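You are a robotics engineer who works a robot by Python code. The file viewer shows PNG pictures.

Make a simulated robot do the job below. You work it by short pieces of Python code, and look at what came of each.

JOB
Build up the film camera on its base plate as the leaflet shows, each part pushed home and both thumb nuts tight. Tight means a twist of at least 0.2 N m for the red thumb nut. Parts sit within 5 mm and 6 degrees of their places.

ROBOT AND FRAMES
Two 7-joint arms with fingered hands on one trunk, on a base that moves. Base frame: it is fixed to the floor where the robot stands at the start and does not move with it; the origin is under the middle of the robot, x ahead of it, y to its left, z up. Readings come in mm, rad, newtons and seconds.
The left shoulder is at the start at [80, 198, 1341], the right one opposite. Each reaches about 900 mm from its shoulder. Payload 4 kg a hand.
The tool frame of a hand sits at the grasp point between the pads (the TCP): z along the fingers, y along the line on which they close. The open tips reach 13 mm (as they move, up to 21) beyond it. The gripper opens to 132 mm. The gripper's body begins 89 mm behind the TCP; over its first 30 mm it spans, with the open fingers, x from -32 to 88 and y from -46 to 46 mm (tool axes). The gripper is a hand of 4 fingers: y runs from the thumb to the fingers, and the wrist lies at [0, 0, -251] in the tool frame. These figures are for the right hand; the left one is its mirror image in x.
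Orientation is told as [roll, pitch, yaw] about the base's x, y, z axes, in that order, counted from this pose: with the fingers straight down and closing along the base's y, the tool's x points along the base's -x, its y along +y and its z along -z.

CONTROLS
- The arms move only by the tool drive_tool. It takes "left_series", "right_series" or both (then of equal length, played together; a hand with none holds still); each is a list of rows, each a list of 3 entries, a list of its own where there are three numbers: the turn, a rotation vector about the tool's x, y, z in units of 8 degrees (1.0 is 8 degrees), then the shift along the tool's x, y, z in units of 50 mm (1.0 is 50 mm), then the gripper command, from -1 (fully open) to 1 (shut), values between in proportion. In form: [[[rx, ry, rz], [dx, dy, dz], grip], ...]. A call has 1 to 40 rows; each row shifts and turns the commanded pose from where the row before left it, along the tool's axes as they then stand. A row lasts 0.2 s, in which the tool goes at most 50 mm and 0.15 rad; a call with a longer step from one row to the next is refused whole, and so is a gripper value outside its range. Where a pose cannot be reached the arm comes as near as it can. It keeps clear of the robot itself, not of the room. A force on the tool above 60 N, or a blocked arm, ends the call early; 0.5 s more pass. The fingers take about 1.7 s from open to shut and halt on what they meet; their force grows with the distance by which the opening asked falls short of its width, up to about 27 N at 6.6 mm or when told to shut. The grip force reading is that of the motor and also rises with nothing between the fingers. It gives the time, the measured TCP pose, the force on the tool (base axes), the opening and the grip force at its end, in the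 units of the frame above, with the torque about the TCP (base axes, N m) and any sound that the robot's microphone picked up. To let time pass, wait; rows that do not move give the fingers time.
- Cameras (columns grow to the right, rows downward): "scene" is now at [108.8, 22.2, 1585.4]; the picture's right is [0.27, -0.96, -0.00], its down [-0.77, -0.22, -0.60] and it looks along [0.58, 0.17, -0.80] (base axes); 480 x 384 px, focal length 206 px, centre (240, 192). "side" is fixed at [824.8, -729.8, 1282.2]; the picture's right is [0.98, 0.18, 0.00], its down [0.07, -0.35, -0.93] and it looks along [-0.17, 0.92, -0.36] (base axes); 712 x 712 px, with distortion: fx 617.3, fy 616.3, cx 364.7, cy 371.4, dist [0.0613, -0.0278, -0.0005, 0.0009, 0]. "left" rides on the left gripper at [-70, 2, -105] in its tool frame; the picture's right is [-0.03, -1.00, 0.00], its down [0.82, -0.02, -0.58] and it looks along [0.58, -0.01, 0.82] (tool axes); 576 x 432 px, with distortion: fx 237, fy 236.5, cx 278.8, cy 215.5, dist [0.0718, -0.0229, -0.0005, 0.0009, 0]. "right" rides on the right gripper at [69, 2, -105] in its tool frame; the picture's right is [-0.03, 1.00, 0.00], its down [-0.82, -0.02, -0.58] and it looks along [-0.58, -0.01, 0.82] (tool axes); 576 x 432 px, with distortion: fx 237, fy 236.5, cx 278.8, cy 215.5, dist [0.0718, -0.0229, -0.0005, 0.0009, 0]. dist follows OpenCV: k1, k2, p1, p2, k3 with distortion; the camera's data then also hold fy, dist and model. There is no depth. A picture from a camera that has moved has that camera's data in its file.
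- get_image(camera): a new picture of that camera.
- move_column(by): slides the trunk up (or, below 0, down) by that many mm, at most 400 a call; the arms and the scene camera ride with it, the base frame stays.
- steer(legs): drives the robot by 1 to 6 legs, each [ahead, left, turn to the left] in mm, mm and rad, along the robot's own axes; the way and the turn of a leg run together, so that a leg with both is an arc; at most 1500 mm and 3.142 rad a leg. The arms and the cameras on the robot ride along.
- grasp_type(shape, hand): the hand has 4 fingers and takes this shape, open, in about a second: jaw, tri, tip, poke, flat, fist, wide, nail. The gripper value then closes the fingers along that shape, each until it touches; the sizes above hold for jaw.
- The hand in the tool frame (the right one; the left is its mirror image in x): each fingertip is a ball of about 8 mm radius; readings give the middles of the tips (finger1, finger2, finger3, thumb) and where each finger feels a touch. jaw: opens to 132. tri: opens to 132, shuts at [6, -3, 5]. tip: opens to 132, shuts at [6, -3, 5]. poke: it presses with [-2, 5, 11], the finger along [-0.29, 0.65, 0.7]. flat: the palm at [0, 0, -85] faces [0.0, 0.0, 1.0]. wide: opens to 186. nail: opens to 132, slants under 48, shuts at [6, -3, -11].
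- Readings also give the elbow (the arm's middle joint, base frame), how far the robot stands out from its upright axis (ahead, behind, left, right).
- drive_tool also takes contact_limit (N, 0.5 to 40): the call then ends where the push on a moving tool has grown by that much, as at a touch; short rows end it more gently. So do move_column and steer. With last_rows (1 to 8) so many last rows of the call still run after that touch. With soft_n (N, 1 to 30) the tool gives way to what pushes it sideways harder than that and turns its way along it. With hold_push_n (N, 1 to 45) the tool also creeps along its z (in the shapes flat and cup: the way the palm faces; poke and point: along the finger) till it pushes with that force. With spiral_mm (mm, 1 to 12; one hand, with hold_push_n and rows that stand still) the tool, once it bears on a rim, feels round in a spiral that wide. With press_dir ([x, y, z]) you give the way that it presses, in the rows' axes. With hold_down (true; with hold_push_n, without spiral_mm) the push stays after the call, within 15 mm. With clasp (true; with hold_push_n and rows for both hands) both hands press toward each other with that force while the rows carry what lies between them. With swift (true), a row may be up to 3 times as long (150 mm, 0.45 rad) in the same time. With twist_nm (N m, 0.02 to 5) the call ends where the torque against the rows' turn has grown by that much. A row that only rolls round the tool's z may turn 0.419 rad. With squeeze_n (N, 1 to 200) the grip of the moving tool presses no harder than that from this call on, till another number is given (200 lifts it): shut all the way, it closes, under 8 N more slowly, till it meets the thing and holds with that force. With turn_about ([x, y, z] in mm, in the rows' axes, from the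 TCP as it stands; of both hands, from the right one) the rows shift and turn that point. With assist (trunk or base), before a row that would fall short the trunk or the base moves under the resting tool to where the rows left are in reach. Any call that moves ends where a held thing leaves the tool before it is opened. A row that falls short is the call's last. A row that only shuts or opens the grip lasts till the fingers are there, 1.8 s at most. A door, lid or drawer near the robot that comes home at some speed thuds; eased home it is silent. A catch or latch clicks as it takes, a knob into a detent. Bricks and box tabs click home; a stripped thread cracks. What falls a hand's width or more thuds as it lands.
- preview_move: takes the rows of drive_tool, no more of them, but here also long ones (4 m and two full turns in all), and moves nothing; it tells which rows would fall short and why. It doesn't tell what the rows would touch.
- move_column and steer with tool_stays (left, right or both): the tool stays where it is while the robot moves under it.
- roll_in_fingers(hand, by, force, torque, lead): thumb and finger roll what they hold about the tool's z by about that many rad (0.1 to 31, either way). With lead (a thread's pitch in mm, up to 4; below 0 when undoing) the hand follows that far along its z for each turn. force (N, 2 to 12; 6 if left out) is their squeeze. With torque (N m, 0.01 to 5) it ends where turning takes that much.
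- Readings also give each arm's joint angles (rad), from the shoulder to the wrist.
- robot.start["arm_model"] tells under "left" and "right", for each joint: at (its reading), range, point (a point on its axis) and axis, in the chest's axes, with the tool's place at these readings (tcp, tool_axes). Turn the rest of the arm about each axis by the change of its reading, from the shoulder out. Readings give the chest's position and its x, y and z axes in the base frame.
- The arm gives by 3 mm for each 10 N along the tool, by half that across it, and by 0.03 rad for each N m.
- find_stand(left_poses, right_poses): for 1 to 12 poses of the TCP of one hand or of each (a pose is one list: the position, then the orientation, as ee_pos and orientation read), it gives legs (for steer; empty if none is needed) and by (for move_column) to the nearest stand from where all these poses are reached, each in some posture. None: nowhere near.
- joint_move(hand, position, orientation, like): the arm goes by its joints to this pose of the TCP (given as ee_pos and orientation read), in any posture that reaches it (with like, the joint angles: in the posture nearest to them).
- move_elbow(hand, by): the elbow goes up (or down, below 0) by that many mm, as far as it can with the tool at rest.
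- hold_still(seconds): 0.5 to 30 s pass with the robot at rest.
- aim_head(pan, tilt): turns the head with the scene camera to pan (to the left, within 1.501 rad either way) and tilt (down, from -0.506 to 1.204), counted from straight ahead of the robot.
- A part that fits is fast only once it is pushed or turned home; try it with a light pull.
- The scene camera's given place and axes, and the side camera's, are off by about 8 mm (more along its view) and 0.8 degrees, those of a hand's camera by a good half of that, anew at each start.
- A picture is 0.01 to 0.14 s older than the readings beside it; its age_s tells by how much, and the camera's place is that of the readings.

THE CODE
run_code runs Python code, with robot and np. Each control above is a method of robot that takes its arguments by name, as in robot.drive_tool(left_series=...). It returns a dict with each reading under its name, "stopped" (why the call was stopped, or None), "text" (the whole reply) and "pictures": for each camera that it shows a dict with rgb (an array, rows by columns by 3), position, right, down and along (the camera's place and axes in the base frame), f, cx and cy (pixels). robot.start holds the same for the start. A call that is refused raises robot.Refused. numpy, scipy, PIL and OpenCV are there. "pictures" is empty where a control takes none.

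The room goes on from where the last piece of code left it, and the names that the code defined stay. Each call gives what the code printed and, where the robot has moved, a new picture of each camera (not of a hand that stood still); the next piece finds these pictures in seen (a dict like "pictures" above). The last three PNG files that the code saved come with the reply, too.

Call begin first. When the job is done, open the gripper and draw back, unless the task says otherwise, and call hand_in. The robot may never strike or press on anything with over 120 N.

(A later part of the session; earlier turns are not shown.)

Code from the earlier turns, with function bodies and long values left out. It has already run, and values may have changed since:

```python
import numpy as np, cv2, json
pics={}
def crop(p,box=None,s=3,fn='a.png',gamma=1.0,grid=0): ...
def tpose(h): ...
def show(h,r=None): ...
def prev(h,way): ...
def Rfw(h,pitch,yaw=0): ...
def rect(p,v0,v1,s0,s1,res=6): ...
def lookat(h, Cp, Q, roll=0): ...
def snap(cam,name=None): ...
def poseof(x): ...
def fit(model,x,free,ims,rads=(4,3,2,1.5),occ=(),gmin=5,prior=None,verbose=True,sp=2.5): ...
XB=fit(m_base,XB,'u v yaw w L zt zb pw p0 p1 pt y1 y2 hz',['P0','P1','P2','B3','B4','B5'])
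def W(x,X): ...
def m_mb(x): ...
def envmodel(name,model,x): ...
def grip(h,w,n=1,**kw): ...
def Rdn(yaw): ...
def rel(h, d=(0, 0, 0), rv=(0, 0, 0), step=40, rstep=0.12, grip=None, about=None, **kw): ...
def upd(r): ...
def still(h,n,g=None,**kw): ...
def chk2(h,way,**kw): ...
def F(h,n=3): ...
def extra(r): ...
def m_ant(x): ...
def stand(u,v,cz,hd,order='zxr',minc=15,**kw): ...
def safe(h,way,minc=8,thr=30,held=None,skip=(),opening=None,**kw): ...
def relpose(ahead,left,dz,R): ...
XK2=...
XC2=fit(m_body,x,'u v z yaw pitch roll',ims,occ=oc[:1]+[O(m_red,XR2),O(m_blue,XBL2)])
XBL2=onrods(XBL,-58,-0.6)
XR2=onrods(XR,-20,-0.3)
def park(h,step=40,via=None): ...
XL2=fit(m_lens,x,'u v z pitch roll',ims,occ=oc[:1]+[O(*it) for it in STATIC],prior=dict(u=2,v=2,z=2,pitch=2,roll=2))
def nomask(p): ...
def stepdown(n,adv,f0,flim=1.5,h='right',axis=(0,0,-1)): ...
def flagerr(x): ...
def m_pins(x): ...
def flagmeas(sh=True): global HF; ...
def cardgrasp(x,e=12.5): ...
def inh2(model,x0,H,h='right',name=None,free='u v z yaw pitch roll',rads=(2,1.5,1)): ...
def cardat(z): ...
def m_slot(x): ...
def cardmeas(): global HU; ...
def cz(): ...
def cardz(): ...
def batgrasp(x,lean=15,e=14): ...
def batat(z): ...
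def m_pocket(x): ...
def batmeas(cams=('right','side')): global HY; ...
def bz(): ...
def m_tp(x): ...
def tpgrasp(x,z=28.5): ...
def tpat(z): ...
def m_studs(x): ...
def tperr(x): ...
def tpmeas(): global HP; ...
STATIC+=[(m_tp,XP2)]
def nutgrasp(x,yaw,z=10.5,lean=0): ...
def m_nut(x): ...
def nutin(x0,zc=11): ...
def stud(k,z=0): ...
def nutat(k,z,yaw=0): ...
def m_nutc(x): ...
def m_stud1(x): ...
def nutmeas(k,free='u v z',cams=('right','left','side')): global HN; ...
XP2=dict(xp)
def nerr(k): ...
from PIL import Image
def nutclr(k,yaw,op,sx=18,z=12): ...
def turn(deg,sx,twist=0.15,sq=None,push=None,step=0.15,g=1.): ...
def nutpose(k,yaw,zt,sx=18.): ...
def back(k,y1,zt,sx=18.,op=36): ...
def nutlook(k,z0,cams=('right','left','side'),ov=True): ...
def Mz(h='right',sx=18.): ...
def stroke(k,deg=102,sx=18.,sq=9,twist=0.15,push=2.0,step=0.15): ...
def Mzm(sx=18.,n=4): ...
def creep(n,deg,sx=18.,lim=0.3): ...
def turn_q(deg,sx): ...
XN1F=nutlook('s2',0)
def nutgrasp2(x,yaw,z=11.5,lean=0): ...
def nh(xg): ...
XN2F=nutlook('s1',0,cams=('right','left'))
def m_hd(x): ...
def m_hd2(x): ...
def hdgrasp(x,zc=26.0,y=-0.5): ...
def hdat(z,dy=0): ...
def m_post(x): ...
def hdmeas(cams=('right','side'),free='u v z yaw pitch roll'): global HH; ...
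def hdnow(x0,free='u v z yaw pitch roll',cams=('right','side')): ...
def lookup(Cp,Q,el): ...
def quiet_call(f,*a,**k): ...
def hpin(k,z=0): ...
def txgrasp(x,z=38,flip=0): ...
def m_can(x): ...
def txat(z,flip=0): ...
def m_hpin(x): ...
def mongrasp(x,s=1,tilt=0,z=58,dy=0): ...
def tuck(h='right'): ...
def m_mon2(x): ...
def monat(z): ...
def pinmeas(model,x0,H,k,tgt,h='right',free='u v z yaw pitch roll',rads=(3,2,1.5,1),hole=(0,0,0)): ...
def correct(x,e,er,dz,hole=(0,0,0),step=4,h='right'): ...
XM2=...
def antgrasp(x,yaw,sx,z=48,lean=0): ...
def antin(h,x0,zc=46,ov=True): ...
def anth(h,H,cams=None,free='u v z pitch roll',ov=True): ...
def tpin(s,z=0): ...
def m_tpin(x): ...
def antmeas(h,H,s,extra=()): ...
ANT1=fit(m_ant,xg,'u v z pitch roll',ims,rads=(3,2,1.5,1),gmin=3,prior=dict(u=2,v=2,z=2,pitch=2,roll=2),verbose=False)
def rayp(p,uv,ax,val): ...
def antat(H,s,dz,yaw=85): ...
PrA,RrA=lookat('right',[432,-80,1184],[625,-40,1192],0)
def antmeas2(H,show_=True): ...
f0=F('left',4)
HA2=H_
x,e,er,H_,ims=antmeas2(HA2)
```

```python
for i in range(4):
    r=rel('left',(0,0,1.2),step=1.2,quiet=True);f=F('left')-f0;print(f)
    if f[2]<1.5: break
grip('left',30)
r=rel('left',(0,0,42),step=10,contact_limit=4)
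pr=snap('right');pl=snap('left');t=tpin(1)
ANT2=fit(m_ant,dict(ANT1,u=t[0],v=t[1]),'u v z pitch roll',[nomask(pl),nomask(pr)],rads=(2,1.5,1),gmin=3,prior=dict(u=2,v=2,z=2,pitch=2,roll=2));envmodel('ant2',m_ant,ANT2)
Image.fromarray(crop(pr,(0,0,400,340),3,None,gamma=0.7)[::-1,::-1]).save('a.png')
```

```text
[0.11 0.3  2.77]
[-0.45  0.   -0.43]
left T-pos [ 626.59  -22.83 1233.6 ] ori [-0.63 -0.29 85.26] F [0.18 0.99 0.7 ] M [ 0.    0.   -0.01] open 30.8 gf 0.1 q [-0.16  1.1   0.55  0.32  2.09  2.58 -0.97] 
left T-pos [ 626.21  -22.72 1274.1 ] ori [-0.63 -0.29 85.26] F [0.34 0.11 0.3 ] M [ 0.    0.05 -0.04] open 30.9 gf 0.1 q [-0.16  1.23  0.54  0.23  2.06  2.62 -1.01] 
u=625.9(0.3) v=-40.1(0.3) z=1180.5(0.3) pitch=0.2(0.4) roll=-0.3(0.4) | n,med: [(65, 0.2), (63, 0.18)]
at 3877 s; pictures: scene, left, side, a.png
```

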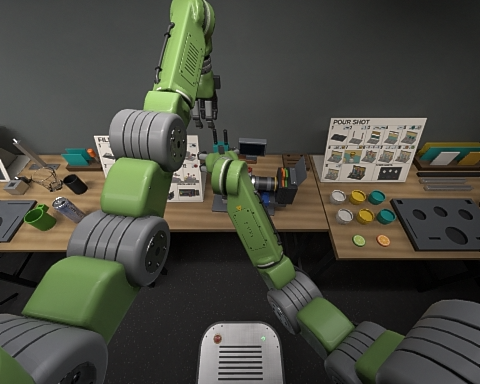

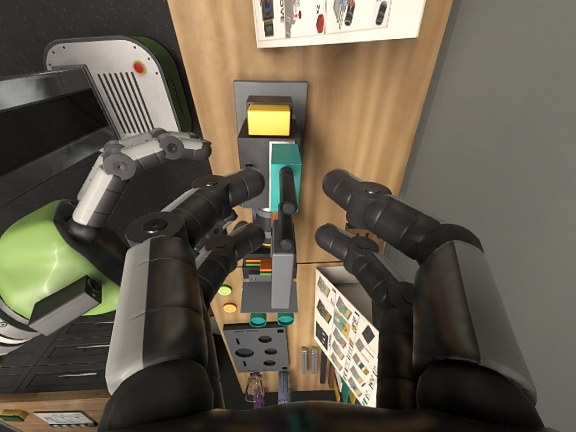

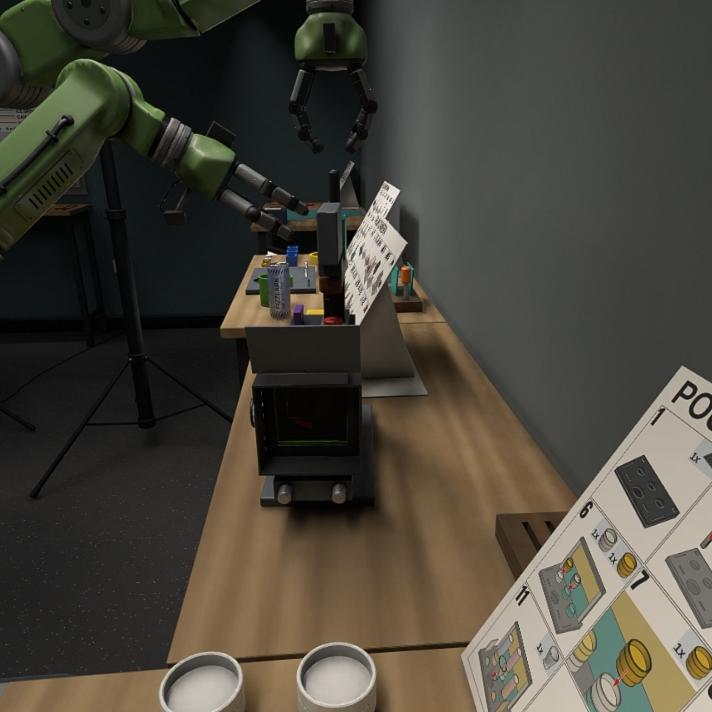

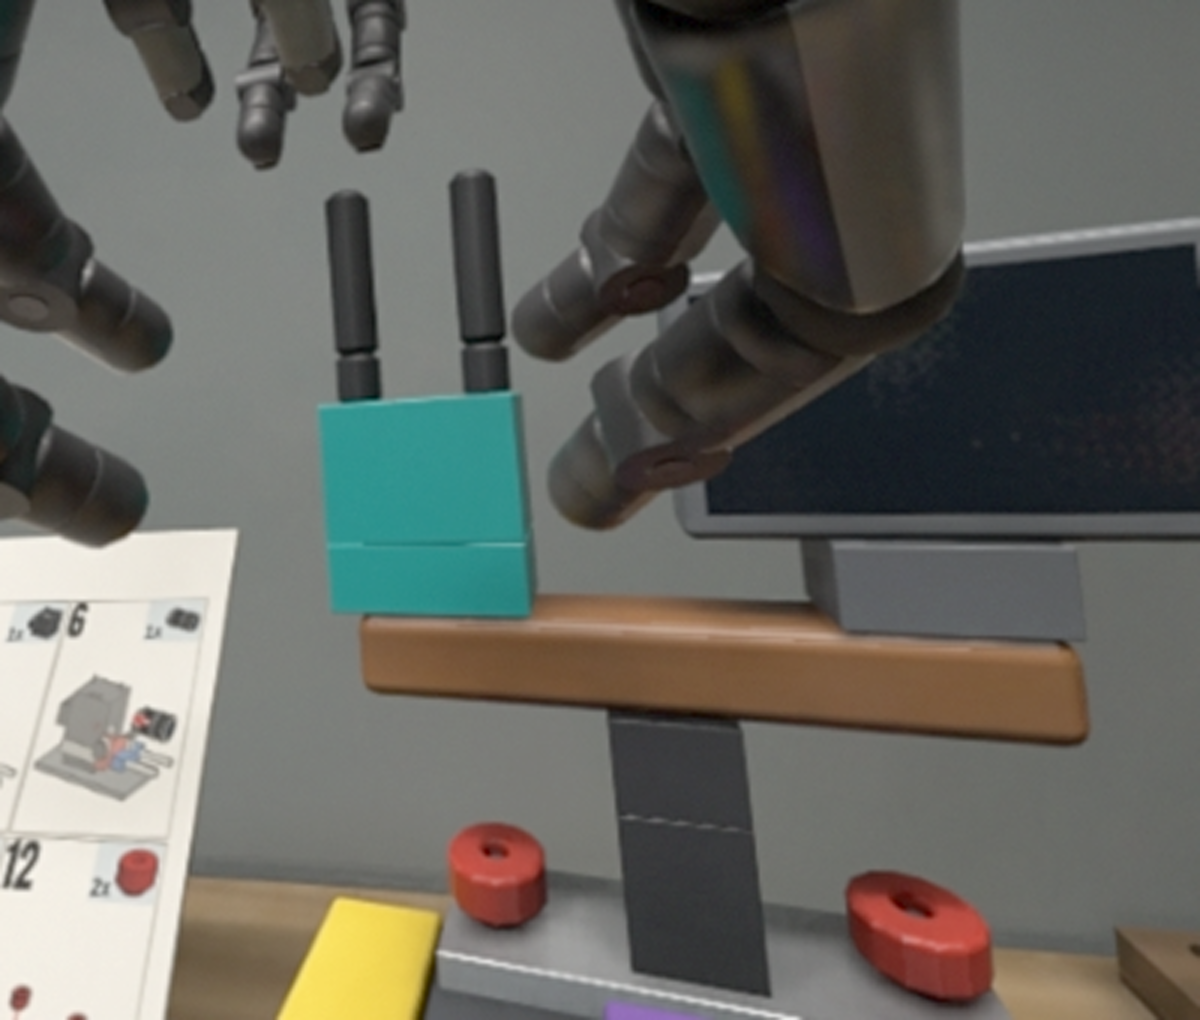

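```python
safe('right',[(PrA+[-50,-30,-5],RrA),([420,-270,1150],Rfw('right',45,15))],step=25,quiet=True)
P,R=tpose('left')
way=[([600,40,P[2]-5],Rdn(88)),([545,70,1230],Rdn(100)),([480,90,1190],Rfw('left',20,-35)),relpose(423,332,-245,Rfw('left',35,15))]
prev('left',way);chk2('left',way,thr=40)
```

```text
check right IKfail [] near {} q_end [-0.03 -0.6   0.89  2.08  2.67  1.95  0.77]
every row is in reach
left fingertips at the last pose, as now bent (base frame): [[292.0, 271.0, 1165.0], [317.0, 286.0, 1185.0], [294.0, 326.0, 1184.0], [268.0, 310.0, 1165.0]]
check left IKfail [] near {'ant2': (22, 0, 'finger')} q_end [ 0.44 -0.45  0.94  2.12  2.14  2.66  0.35]
at 3880 s; pictures: scene, right, side
```

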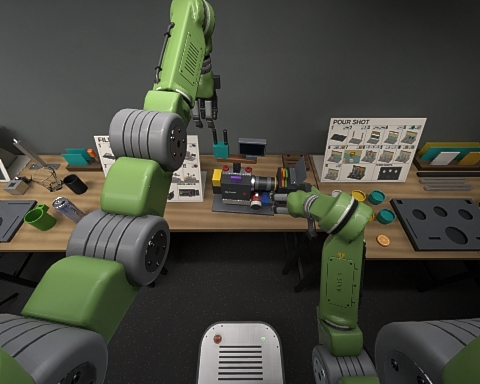

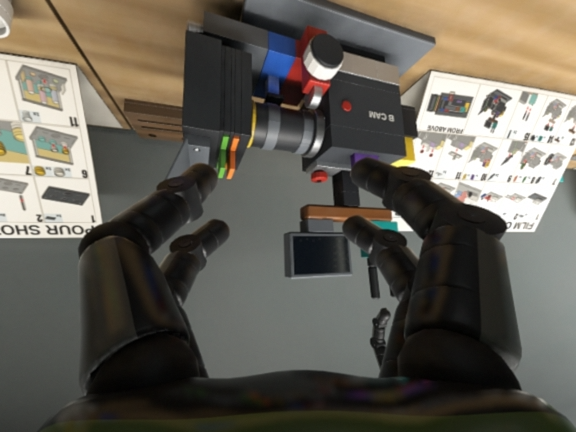

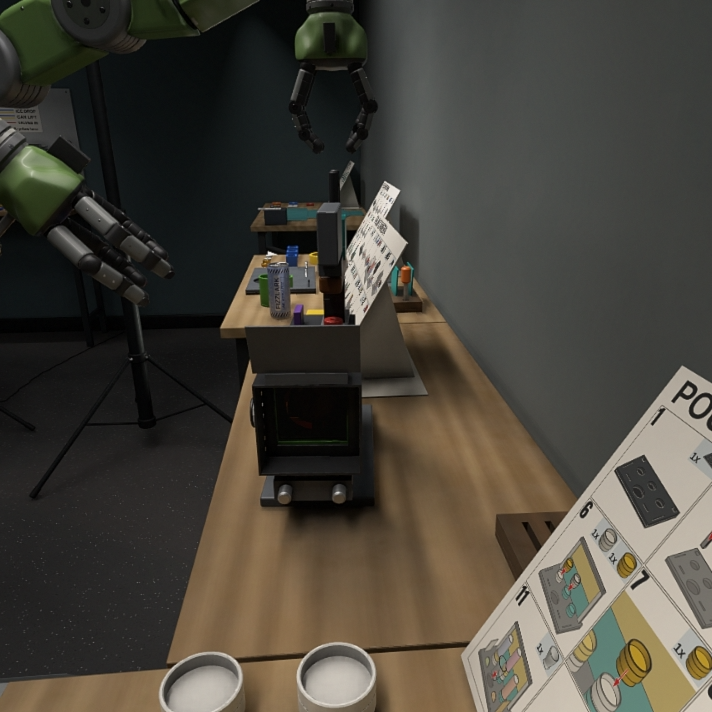

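```python
safe('left',way[:2],step=20,quiet=True);safe('left',way[2:],step=35,quiet=True)
grip('left',132);grip('right',132)
print(XM2,XB,XC2,XP2,XN1F,XN2F,XBL2,XR2,XL2,XK2,sep='\n')
for nm,Cp,Q in [('nuts',[440,-110,1062],[620,-110,1055]),('rods',[425,-265,935],[590,-265,925])]:
    Pv,Rv_=lookat('right',Cp,Q,0);print(nm,Pv);prev('right',[(Pv+[-60,0,40],Rv_),(Pv,Rv_)]);chk2('right',[(Pv+[-60,0,40],Rv_),(Pv,Rv_)],thr=50)
```

```text
check left IKfail [] near {'ant2': (22, 0, 'finger')} q_end [-0.    0.58  1.34  0.13  1.9   2.8  -1.07]
check left IKfail [] near {} q_end [ 0.44 -0.45  0.94  2.12  2.13  2.66  0.36]
left T-pos [ 361.17  202.98 1181.3 ] ori [  -0.06   35.35 -164.78] F [ 0.11  0.38 -0.9 ] M [-0.    0.02 -0.02] open 132.0 gf 0.1 q [ 0.43 -0.63  1.14  2.01  2.3   2.45  0.52] 
right T-pos [ 417.93 -268.61 1151.6 ] ori [ -0.17 -44.86  15.01] F [0.56 0.15 0.4 ] M [ 0.01 -0.01  0.01] open 131.5 gf 0.2 q [-0.04 -0.59  0.89  2.08  2.66  1.96  0.78] 
{'u': 614.1455896226342, 'v': -166.6912610935547, 'z': 1124.2407769458587, 'yaw': -5.782292533267209, 't': 23.08238995072503, 'w': 94.31850842510799, 'z0': 18.348117176346598, 'z1': 78.94001351188147, 'ft': 13.830834869721267, 'fw': 19.69691396245978, 'pitch': -0.44958317071131254, 'roll': 0.5547042162070493, 'fo': -0.6506071388326, 'ho': -0.6506071388326}
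{'u': 595.511089494988, 'v': -171.98682764420826, 'z': 859.5, 'yaw': -4.582710963245026, 'w': 92.08873194744827, 'L': 120.2015141483328, 'zt': 68.8084348190575, 'zb': 39.009972093225116, 'pw': 136.49175106924028, 'p0': -108.561686604744, 'p1': 168.30364481896714, 'pt': 11.779930372739981, 'y1': 30.146221165633282, 'y2': 100.76428107301618, 'ph': 11, 'pr': 4, 'hs': 60, 'hz': 54.01344134756935, 'hr': 8}
{'u': 600.7408176735255, 'v': -110.99139744869518, 'z': 929.284719188975, 'yaw': -4.51163946863772, 'w': 90.07640805212733, 'l': 119.92533111070328, 'h': 109.34154741460492, 'mz': 69.61218263765083, 'mt': 11.289003482903432, 'mr': 32.87912075384777, 'mi': 24.56725660772292, 'bw': 33.69393155041821, 'bl': 39.9, 'b0': 26.258807883535898, 'b1': 72.91559433652006, 'sx': 18.037719151084538, 's1': -44.691653905056285, 's2': 45.59738057460069, 'sh': 19.902836086350128, 'c0': -36.44643676821017, 'c1': -25.746102402609875, 'd0': -20.651605967340092, 'd1': 20.3011113137952, 'iw': 29.67255966660488, 'i0': 3.7, 'i1': 35.9, 'pitch': 0.16700313751599136, 'roll': 0.20469427722064223}
{'u': 618.5199779647584, 'v': -112.7934688198708, 'z': np.float64(1038.574146785076), 'yaw': -4.830570066806743, 'a': 17.733323121153838, 'b': 57.74945479456342, 'h': 8.0, 'pa': 7.488702537757459, 'pb': 7.778621002630159, 'H': 37.8, 'hy': 44.824002265836576, 'hr': 3.402584618385674, 'pitch': 0, 'roll': 0}
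{'u': 622.2678851776869, 'v': -68.18281320305543, 'z': 1046.5474775536927, 'h': 14.934283244082305, 'r': 12.032253470532831, 'ri': 3.53240629767625, 'z0': 5.322698054980848, 'rc': 7.0, 'yaw': 0, 'pitch': 0, 'roll': 0}
{'u': 615.212413637967, 'v': -157.33338921571448, 'z': 1045.7399392511957, 'h': 14.934283244082305, 'r': 12.032253470532831, 'ri': 3.53240629767625, 'z0': 5.322698054980848, 'rc': 7.0, 'yaw': 0, 'pitch': 0, 'roll': 0}
{'u': np.float64(590.8769972565656), 'v': np.float64(-229.80140356694415), 'z': np.float64(899.9), 'yaw': -4.582710963245026, 'l': 87.7895206100617, 'w': 35.63616988130172, 'h': 25.74000565522584, 'sa': 6.540830273653916, 'sb': 7.1633056138949, 't0': 61.41016751755781, 't1': 65.36861169725627, 'ta': 17.929023154925456, 'tb': 11.725248807441396, 'hs': 60.01479212248085, 'hz': 12.562407101322753, 'hr': 8.154628697099483, 'pitch': 0, 'roll': 0}
{'u': np.float64(593.9131266541527), 'v': np.float64(-191.92288830722063), 'z': np.float64(900.2), 'yaw': -4.582710963245026, 'w': 40.14381722163853, 'h': 25.31842754872124, 'a0': -65.41397794683414, 'uw': 13.663829663089357, 'uh': 74.5041810977858, 'wx': -45.3898291220854, 'wt': 6.05880026661592, 'wz': 76.72687230399522, 'wr': 12.16306031451296, 'pz': 48.378460541827835, 'pl': 12.474077219134378, 'pr': 4, 'pitch': 0, 'roll': 0}
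{'u': 595.8505431433387, 'v': -173.27742546267052, 'z': 999.3496442957031, 'z1': 11.0, 'r0': 24.0, 'L': 104.67415771336336, 'r': 27.8, 'ra': 29.2, 'a0': 13.657542370483206, 'a1': 27.93346538397241, 'b0': 60.23574832314814, 'b1': 75.6202677651995, 'rg': 22.3643244952691, 'R': array([[ 1.  ,  0.  , -0.08],
       [-0.08,  0.  , -1.  ],
       [ 0.  ,  1.  ,  0.  ]]), 'yaw': np.float64(0.23757150570066324), 'pitch': -0.10588547496221376, 'roll': 0.12279055284757612}
{'u': 526.2316633204289, 'v': -186.52110740718604, 'z': 948.1575818656355, 'h1': 14, 'h': 19, 'r': 21.8, 'r2': 19.6, 'R': array([[ 0.  ,  0.08, -1.  ],
       [-0.  ,  1.  ,  0.08],
       [ 1.  ,  0.  ,  0.  ]]), 'yaw': 0, 'pitch': 2.7723599800643135, 'roll': 0.32648740574383867}
nuts [ 566.02 -110.64 1052.26]
every row is in reach
right fingertips at the last pose, as now bent (base frame): [[548.0, 117.0, 1033.0], [568.0, 124.0, 1062.0], [611.0, -18.0, 1065.0], [591.0, -24.0, 1036.0]]
check right IKfail [] near {'body': (3, 1, 'finger'), 'lens': (1, 1, 'finger'), 'handle': (31, 1, 'finger'), 'card': (41, 1, 'finger'), 'battery': (11, 1, 'finger'), 'topplate': (19, 1, 'finger'), 'nut1': (28, 1, 'finger'), 'nut2': (18, 1, 'finger'), 'mon': (47, 1, 'finger'), 'red': (39, 1, 'finger')} q_end [-0.55 -0.    0.5   1.46  2.29  1.36  1.72]
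rods [ 550.78 -265.64  922.54]
every row is in reach
right fingertips at the last pose, as now bent (base frame): [[576.0, -36.0, 903.0], [596.0, -29.0, 932.0], [639.0, -171.0, 935.0], [618.0, -178.0, 906.0]]
check right IKfail [] near {'flag': (35, 0, 'finger'), 'mb': (-12, 1, 'finger'), 'knob': (-16, 1, 'finger'), 'red': (-18, 1, 'finger'), 'green': (23, 1, 'finger'), 'body': (15, 1, 'finger'), 'base': (14, 1, 'finger'), 'rods': (-6, 1, 'finger'), 'blue': (9, 1, 'finger'), 'lens': (20, 1, 'finger'), 'orange': (32, 1, 'finger'), 'table': (36, 1, 'finger')} q_end [-0.17 -0.15  0.3   1.49  2.72  0.87  1.56]
at 3890 s; pictures: scene, right, left, side
```

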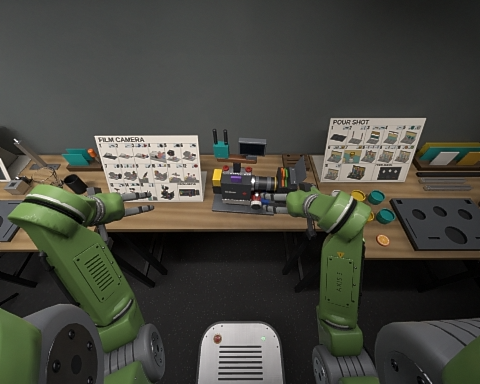

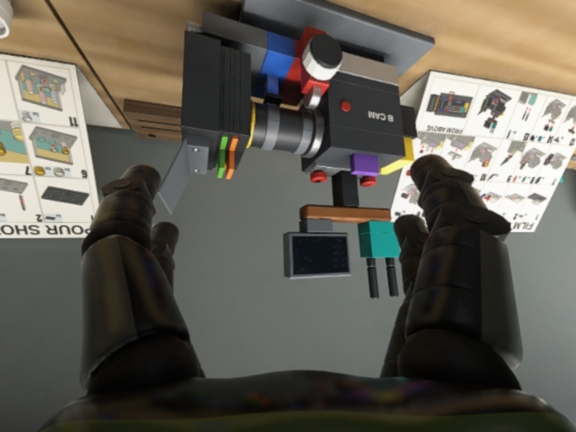

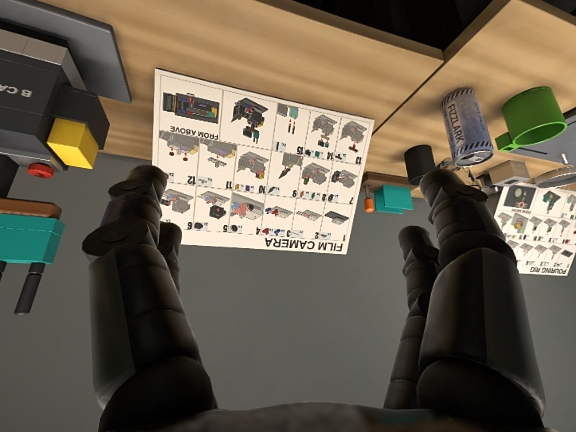

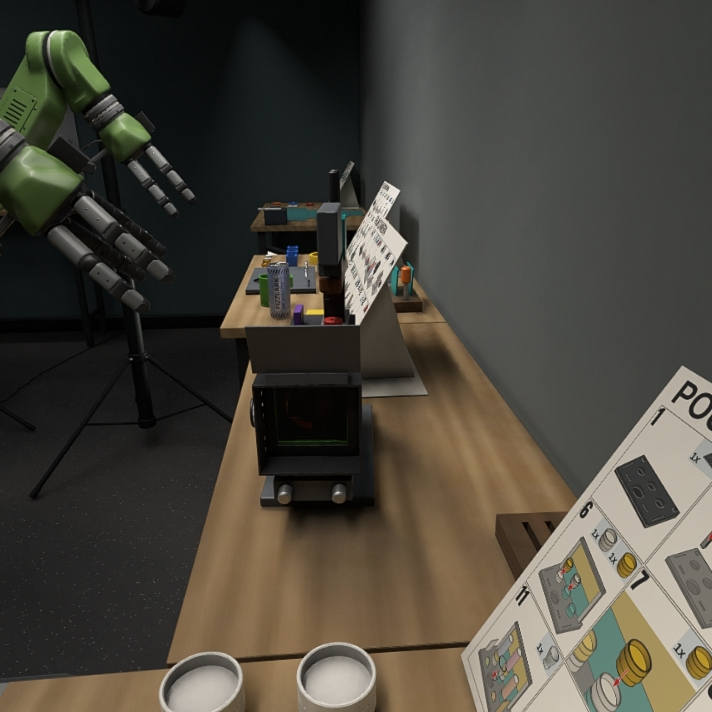

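```python
for nm,Cp,Q in [('fin_top',[400,-110,1056],[620,-110,1052]),('fin_rods',[358,-255,950],[590,-262,940])]:
    Pv,Rv_=lookat('right',Cp,Q,0)
    way=[(np.array([450,Pv[1],max(Pv[2],1040)]),Rv_),(Pv,Rv_)]
    r=quiet_call(prev,'right',way);assert 'every row' in r['text'],r['text']
    safe('right',way,minc=15,step=25,quiet=True);still('right',2,quiet=True);snap('right',nm)
Image.fromarray(crop(pics['fin_top'],(130,60,450,380),4,None,gamma=0.6)[::-1,::-1]).save('a.png')
Image.fromarray(crop(pics['fin_rods'],(110,110,500,380),4,None,gamma=0.6)[::-1,::-1]).save('b.png')
```

```text
check right IKfail [] near {'body': (22, 1, 'finger')} q_end [-0.61 -0.12  0.49  1.58  2.22  1.39  1.76]
check right IKfail [] near {'body': (23, 0, 'finger'), 'mb': (21, 1, 'finger'), 'knob': (-1, 1, 'finger'), 'red': (8, 1, 'finger')} q_end [-0.26 -0.37  0.33  1.71  2.57  0.94  1.7 ]
Traceback (most recent call last):
  File "code452", line 5, in <module>
    safe('right',way,minc=15,step=25,quiet=True);still('right',2,quiet=True);snap('right',nm)
    ~~~~^^^^^^^^^^^^^^^^^^^^^^^^^^^^^^^^^^^^^^^^
  File "code85", line 36, in safe
    if f or min([v[0] for v in w.values()]+[99])<minc: raise Stop('check')
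                                                       ^^^^^^^^^^^^^^^^^^^
Stop: check
at 3894 s; pictures: scene, right, side
```

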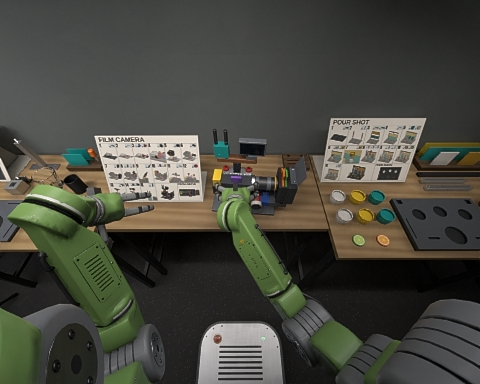

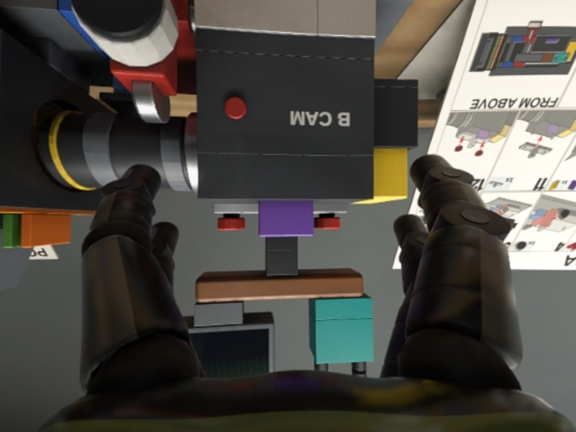

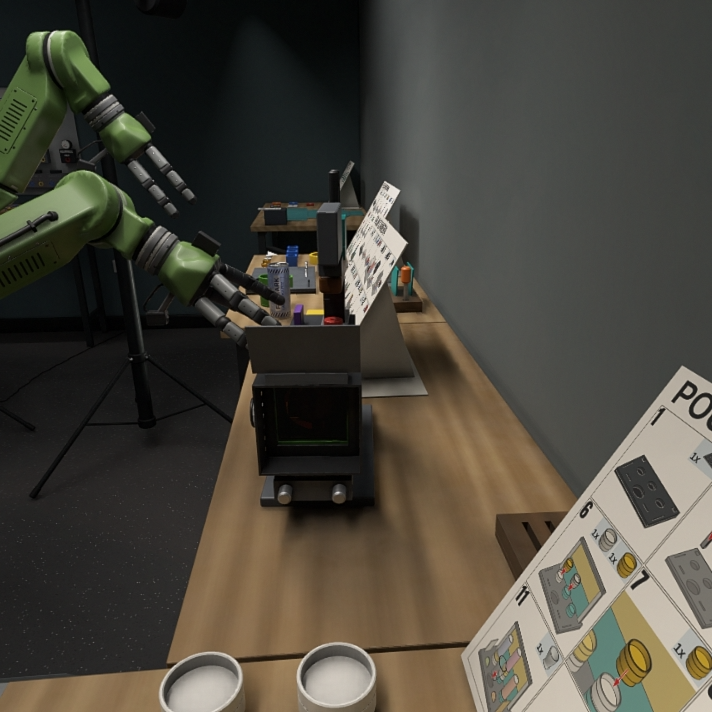

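```python
Pv,Rv_=lookat('right',[345,-275,975],[590,-265,945],0);print(Pv)
P,R=tpose('right')
way=[(P+[-70,0,0],R),(np.array([450,Pv[1],1030]),Rv_),(Pv,Rv_)]
r=quiet_call(prev,'right',way);assert 'every row' in r['text'],r['text']
safe('right',way,minc=15,step=25,quiet=True);still('right',2,quiet=True);snap('right','fin_rods')
Image.fromarray(crop(pics['fin_top'],(170,130,430,380),5,None,gamma=0.6)[::-1,::-1]).save('a.png')
Image.fromarray(crop(pics['fin_rods'],(140,130,470,380),4,None,gamma=0.6)[::-1,::-1]).save('b.png')
```

```text
[ 469.7  -270.49  954.86]
check right IKfail [] near {'body': (28, 0, 'finger'), 'knob': (17, 2, 'finger'), 'red': (29, 2, 'finger'), 'mb': (29, 2, 'finger')} q_end [-0.16 -0.43  0.4   1.79  2.75  1.09  1.4 ]
at 3898 s; pictures: scene, right, side, a.png, b.png
```

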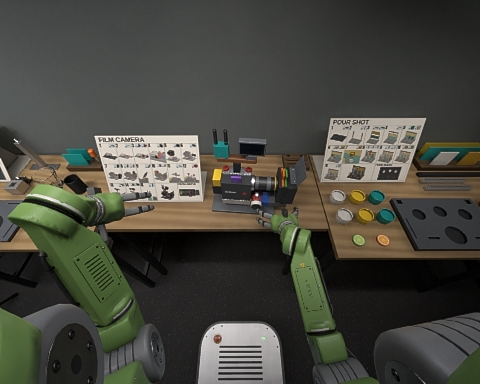

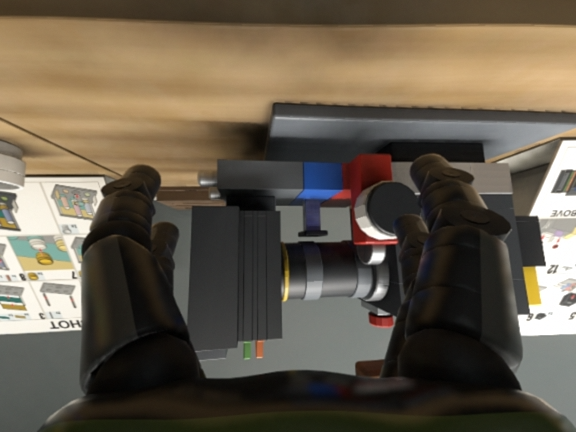

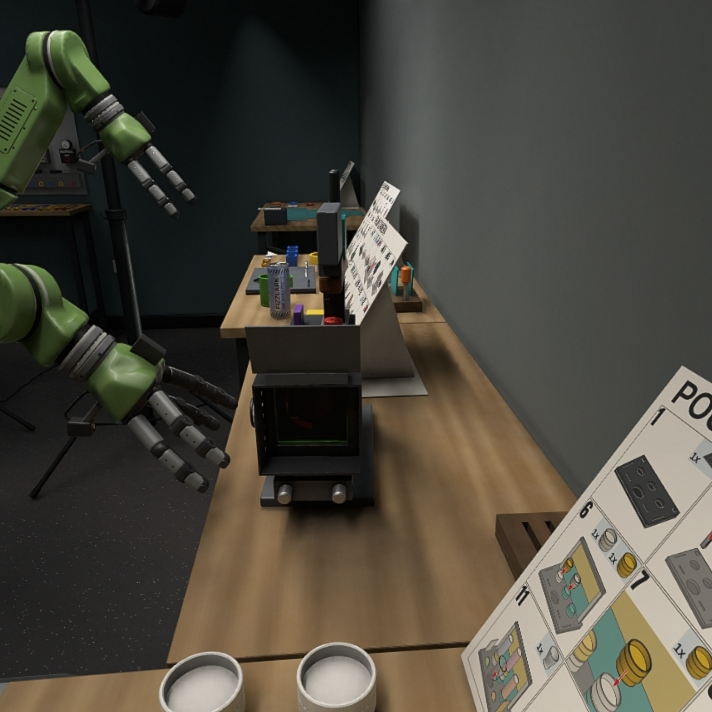

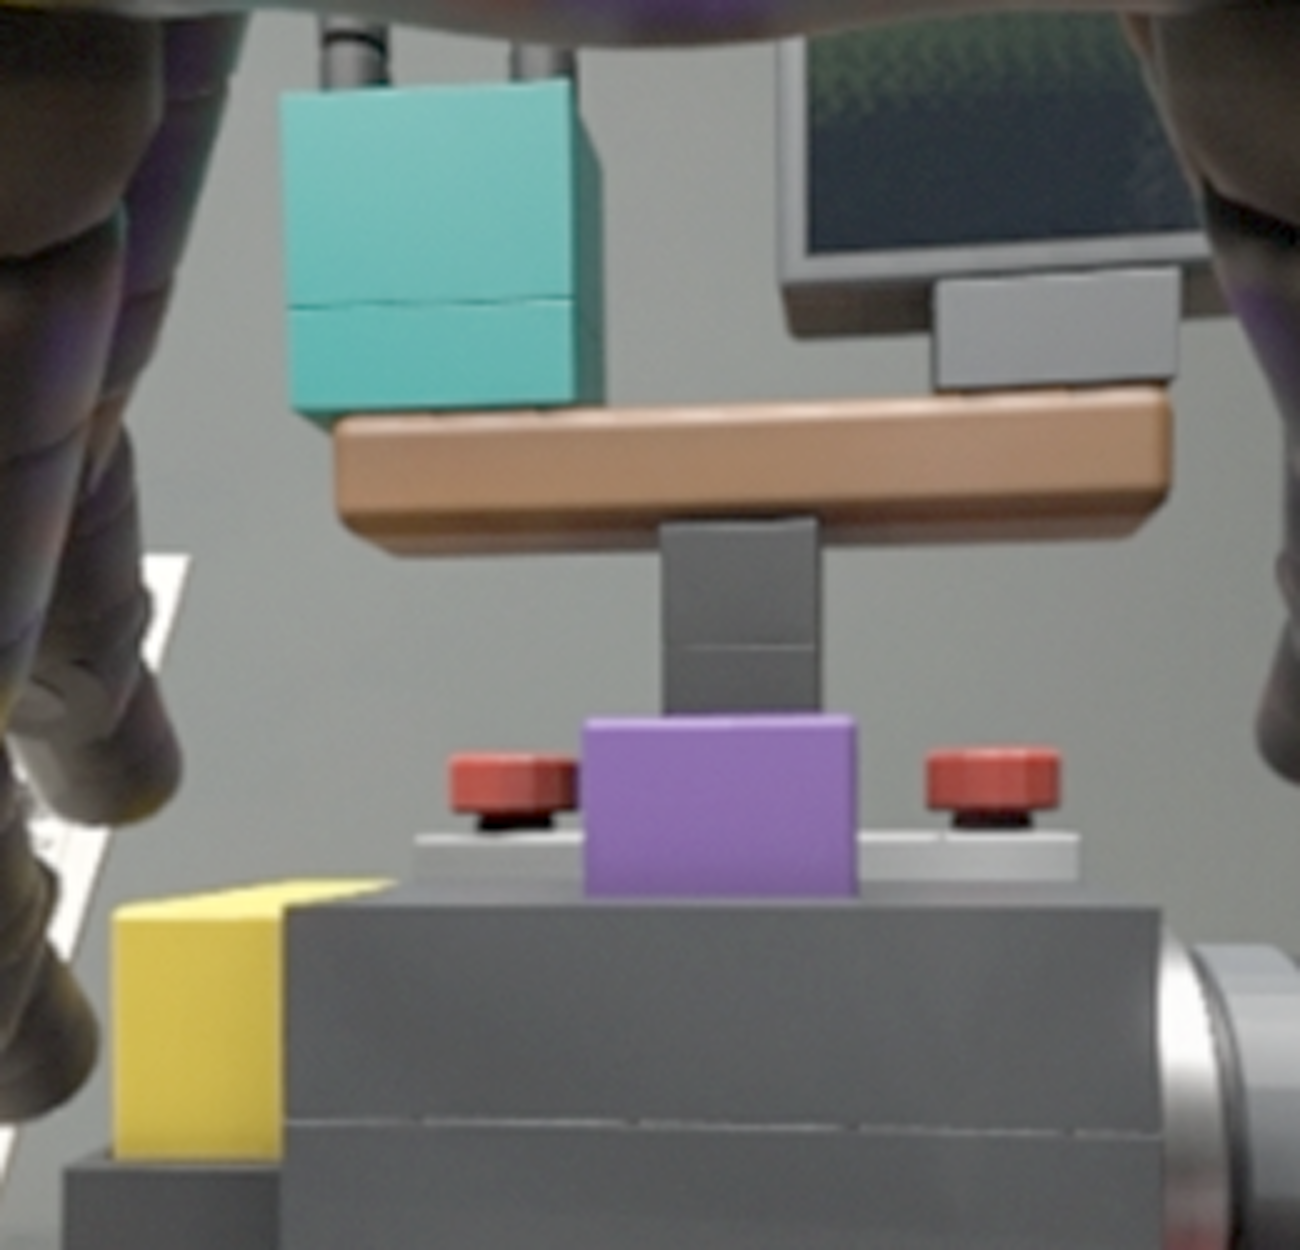

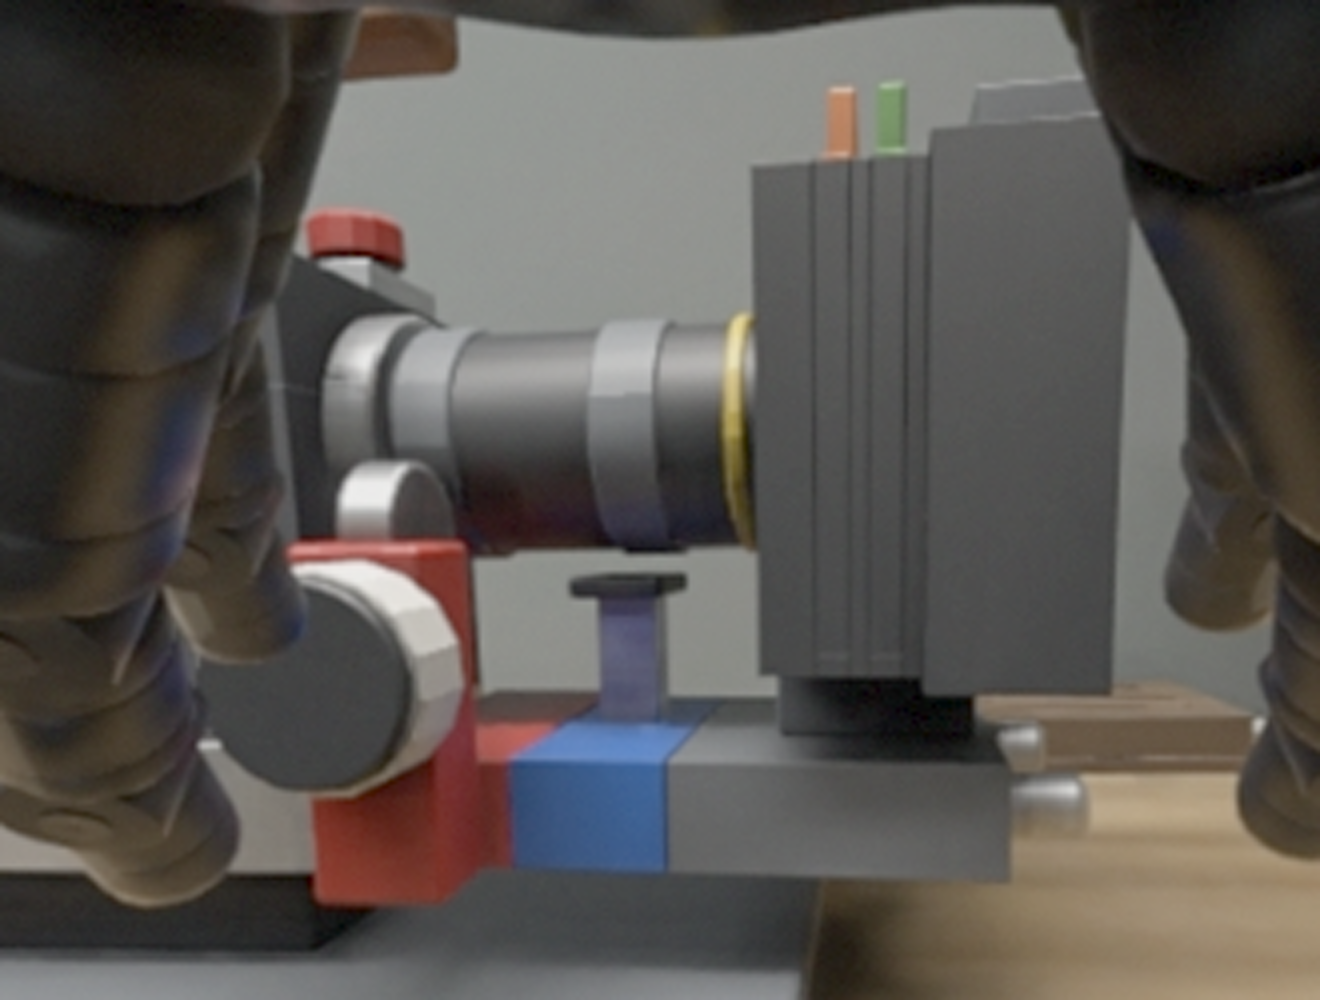

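```python
import linecache, re
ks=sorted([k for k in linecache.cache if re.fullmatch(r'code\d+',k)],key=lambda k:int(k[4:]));print(len(ks),ks[:2],ks[-2:])
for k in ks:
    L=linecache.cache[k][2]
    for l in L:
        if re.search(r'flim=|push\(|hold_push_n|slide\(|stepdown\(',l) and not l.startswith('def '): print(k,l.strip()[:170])
```

```text
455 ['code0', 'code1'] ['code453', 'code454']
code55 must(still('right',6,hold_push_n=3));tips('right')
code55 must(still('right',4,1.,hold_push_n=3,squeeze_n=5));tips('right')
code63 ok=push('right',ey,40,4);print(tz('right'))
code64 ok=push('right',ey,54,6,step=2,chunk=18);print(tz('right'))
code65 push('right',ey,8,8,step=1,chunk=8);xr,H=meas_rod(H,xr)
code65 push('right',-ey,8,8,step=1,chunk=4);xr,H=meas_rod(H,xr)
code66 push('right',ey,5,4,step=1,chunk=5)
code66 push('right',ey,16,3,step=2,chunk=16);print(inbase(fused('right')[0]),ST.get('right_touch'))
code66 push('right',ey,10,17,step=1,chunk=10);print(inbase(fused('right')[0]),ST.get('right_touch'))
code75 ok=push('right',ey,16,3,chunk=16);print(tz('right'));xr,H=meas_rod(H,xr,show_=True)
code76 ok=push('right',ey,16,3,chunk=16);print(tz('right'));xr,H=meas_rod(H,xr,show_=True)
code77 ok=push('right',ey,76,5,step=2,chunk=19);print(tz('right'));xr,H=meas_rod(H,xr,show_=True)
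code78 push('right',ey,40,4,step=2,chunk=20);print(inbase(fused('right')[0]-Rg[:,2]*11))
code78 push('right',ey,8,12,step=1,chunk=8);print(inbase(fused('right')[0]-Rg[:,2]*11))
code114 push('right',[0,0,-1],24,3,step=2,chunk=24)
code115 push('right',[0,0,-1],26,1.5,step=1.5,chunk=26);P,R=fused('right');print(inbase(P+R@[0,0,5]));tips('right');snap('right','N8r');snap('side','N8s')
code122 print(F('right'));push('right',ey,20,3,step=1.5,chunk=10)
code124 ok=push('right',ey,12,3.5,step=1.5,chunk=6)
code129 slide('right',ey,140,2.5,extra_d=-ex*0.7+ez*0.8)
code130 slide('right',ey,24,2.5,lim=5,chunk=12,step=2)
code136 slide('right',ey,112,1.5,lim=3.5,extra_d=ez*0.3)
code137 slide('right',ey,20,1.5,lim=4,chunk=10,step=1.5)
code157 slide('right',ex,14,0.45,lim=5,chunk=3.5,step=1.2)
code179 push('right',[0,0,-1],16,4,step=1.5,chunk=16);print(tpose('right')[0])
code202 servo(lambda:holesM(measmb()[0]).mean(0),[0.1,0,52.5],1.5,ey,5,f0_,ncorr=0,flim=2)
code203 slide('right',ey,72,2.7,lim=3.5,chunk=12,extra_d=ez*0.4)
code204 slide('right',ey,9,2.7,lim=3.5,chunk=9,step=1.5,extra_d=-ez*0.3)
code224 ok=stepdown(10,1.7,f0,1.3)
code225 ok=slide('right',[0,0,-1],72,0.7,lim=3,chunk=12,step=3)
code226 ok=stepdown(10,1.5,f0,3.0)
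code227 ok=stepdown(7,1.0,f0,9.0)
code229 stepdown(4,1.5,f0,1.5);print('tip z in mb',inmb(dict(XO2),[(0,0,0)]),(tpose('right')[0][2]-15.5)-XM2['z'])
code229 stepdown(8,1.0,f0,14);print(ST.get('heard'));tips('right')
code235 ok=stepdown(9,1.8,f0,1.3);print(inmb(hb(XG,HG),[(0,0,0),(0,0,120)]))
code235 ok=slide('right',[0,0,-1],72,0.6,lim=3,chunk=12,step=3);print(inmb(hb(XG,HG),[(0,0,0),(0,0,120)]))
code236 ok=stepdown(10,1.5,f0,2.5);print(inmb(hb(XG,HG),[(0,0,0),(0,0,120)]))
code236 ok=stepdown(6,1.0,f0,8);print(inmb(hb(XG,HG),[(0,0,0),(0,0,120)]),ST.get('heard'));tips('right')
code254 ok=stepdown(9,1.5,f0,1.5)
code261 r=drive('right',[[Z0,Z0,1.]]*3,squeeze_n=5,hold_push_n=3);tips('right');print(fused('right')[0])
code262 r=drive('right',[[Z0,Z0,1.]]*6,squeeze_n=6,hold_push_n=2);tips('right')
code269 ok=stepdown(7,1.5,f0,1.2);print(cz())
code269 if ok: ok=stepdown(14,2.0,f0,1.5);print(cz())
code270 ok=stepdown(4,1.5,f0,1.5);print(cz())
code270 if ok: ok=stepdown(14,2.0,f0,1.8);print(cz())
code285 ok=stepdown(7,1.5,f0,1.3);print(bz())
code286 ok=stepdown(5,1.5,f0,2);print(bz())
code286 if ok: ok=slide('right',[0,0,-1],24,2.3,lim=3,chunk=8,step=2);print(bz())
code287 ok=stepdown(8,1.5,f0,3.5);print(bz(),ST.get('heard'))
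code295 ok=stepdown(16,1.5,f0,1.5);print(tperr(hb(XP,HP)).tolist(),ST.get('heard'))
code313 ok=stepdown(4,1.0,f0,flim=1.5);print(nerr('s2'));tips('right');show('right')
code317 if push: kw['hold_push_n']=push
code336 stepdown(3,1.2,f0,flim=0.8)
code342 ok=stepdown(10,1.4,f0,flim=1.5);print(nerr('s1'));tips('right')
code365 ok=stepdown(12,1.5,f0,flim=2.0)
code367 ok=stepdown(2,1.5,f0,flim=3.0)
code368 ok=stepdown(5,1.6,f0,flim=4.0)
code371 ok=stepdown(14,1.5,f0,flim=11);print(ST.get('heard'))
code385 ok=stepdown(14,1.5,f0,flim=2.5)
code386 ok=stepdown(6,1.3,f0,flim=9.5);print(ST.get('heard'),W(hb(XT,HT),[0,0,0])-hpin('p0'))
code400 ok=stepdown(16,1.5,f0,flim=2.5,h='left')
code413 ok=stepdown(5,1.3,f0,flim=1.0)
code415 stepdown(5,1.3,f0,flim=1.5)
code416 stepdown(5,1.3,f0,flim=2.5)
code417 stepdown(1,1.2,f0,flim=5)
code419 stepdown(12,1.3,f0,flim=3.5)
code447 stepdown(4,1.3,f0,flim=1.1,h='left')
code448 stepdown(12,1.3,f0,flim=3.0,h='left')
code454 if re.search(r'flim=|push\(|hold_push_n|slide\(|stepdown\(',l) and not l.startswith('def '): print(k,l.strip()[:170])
at 3898 s; pictures: none, as the robot has not moved
```

```python
im=rect(pics['row3_0'],190,50,-55,-150,res=10);Image.fromarray((255*(im/255.)**0.55).astype(np.uint8)).save('a.png')
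# refit parts in the fresh views
ims=[pics['fin_top'],pics['fin_rods'],snap('side')]
print(len(STATIC),[m.__name__ for m,_ in STATIC])
XM2b=[x for m,x in STATIC if m is m_mb];print(XM2b[:1])
def loc(x,p=(0,0,0)): 
    Pb,Rb_=poseof(XB);return (Rb_.T@(W(x,list(p))-Pb)).round(1)
for m,x in STATIC+[(m_mon2,XM2),(m_ant,ANT1),(m_ant,ANT2)]:
    try: print(m.__name__,loc(x),round(x.get('yaw',0),1),round(x.get('pitch',0),1),round(x.get('roll',0),1))
    except Exception as e_: print(m.__name__,e_)
```

```text
16 ['m_base', 'm_red', 'm_blue', 'm_body', 'm_lens', 'm_mb', 'm_filt', 'm_filt', 'm_flag', 'm_box', 'm_box', 'm_tp', 'm_nutc', 'm_nutc', 'm_hd', 'm_mon2']
[{'u': 589.4, 'v': -248.4, 'z': 899.1469042416476, 'yaw': -4.6019076078261, 'w': 105.98100416030111, 'w2': 111.42805268881507, 'cw': 87.2731532294142, 'cl': 73.60151101600407, 'ch': 25.57488131492385, 'y0': -21.63251978361379, 'ym': -55.97982184720067, 'yf': -91.34103810093556, 'z0': 47.06637418408414, 'z1': 145.85152152142592, 'z2': 40.69510256260668, 'z3': 149.0804902574037, 'oz': 97.99603811306123, 'px': 32.161200234182935, 'py': -77.59207638205167, 'ph': 11.91396142606195, 'hz': 12.56715339377695, 'f1': -37.02556479900515, 'f2': -47.88646393842985, 'fw': 47.38505061296045, 'ft': 3.384521384170866, 'or': 33.692227775265835, 'pitch': 0.1592471518177203, 'roll': 0.6497234964162348}]
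m_base [0. 0. 0.] -4.6 0 0
m_red [  0.  -20.   40.7] -4.6 0 0
m_blue [  0.  -58.   40.4] -4.6 0 0
m_body [ 0.3 61.2 69.8] -4.5 0.2 0.2
m_lens [  0.4  -1.3 139.8] 0.2 -0.1 0.1
m_mb [  0.  -76.7  39.6] -4.6 0.2 0.6
m_filt [   0.1 -114.3   90.5] -94.6 0 0
m_filt [   0.1 -125.1   90.4] -94.6 0 0
m_flag [   0.4 -156.4  187.8] -4.6 0 0
m_box [-30.5  60.7 149.9] -4.5 0 0
m_box [  0.3 140.9  95. ] -4.5 0 0
m_tp [ 18.2  60.8 179.1] -4.8 0 0
m_nutc [ 18.4 105.6 187. ] 0 0 0
m_nutc [ 18.5  16.2 186.2] 0 0 0
m_hd [ 18.4  61.7 187.1] -95.8 0.4 -0.4
m_mon2 [ 18.2   6.8 264.7] -5.8 -0.4 0.6
m_mon2 [ 18.2   6.8 264.7] -5.8 -0.4 0.6
m_ant [ 19.5  98.7 321.5] 0 0.2 -0.1
m_ant [ 19.7 133.9 321. ] 0 0.2 -0.3
at 3898 s; pictures: a.png
```

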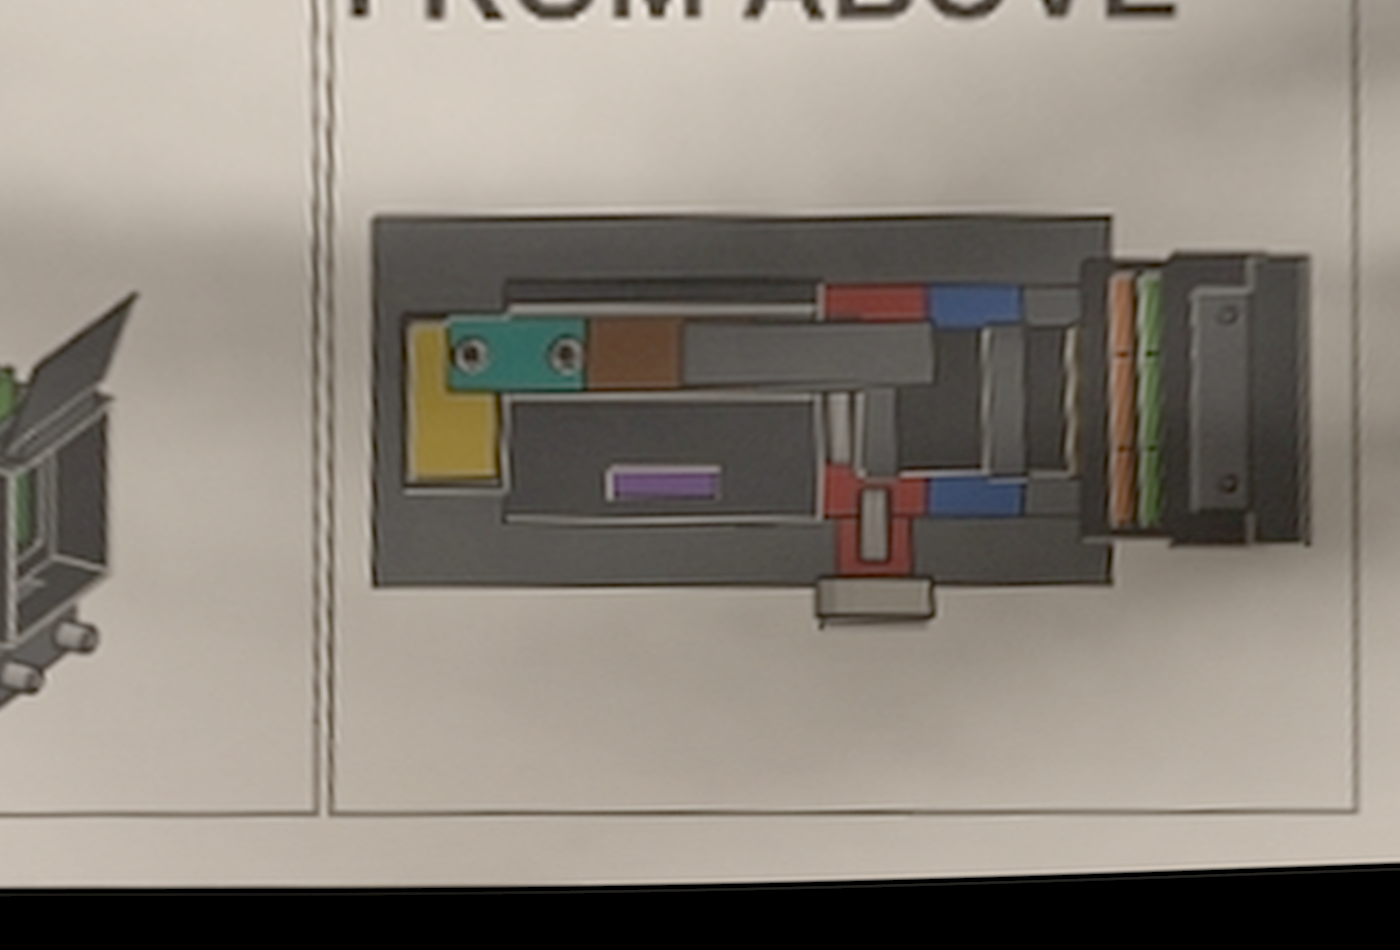

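```python
P,R=tpose('right')
way=[(P+[-45,0,15],R),([410,-300,1100],Rfw('right',45,10))]
r=quiet_call(prev,'right',way+[relpose(423,-332,-245,Rfw('right',35,-15))]);print(r['text'][:120])
park('right',via=way,step=30)
stand(-150,-110,1420,0,order='x')
r=upd(robot.hold_still(seconds=5));extra(r);show('left');show('right')
s=snap('side','final');s0=pics['S0side']
Image.fromarray(np.hstack([crop(q,(130,130,712,712),1.4,None,gamma=0.7) for q in (s0,s)])).save('a.png')
crop(snap('scene'),(60,90,480,260),4,'b.png',gamma=0.75);
```

```text
every row is in reach
right fingertips at the last pose, as now bent (base frame): [[462.0, -268.0, 1166.0], [491.0, -26
check right IKfail [] near {} q_end [ 0.46 -0.7   1.22  1.94  2.37  2.38  0.55]
base check {}
stand (array([-149.88, -107.6 ,    0.  ]), np.float64(-0.2291831180523295)) 1429.1
left T-pos [ 271.45  222.03 1181.  ] ori [  -0.06   35.47 -164.84] F [ 0.04 -0.95 -0.7 ] M [-0.01  0.02 -0.03] open 132.0 gf 0.1 q [ 0.43 -0.63  1.11  2.02  2.31  2.43  0.54] 
right T-pos [ 274.03 -441.24 1180.7 ] ori [ -0.23 -35.01 -14.84] F [ 0.01 -0.32 -0.4 ] M [0.02 0.01 0.06] open 131.5 gf 0.1 q [ 0.45 -0.68  1.19  1.96  2.36  2.38  0.56]
at 3908 s; pictures: scene, right, left, side, a.png, b.png
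```

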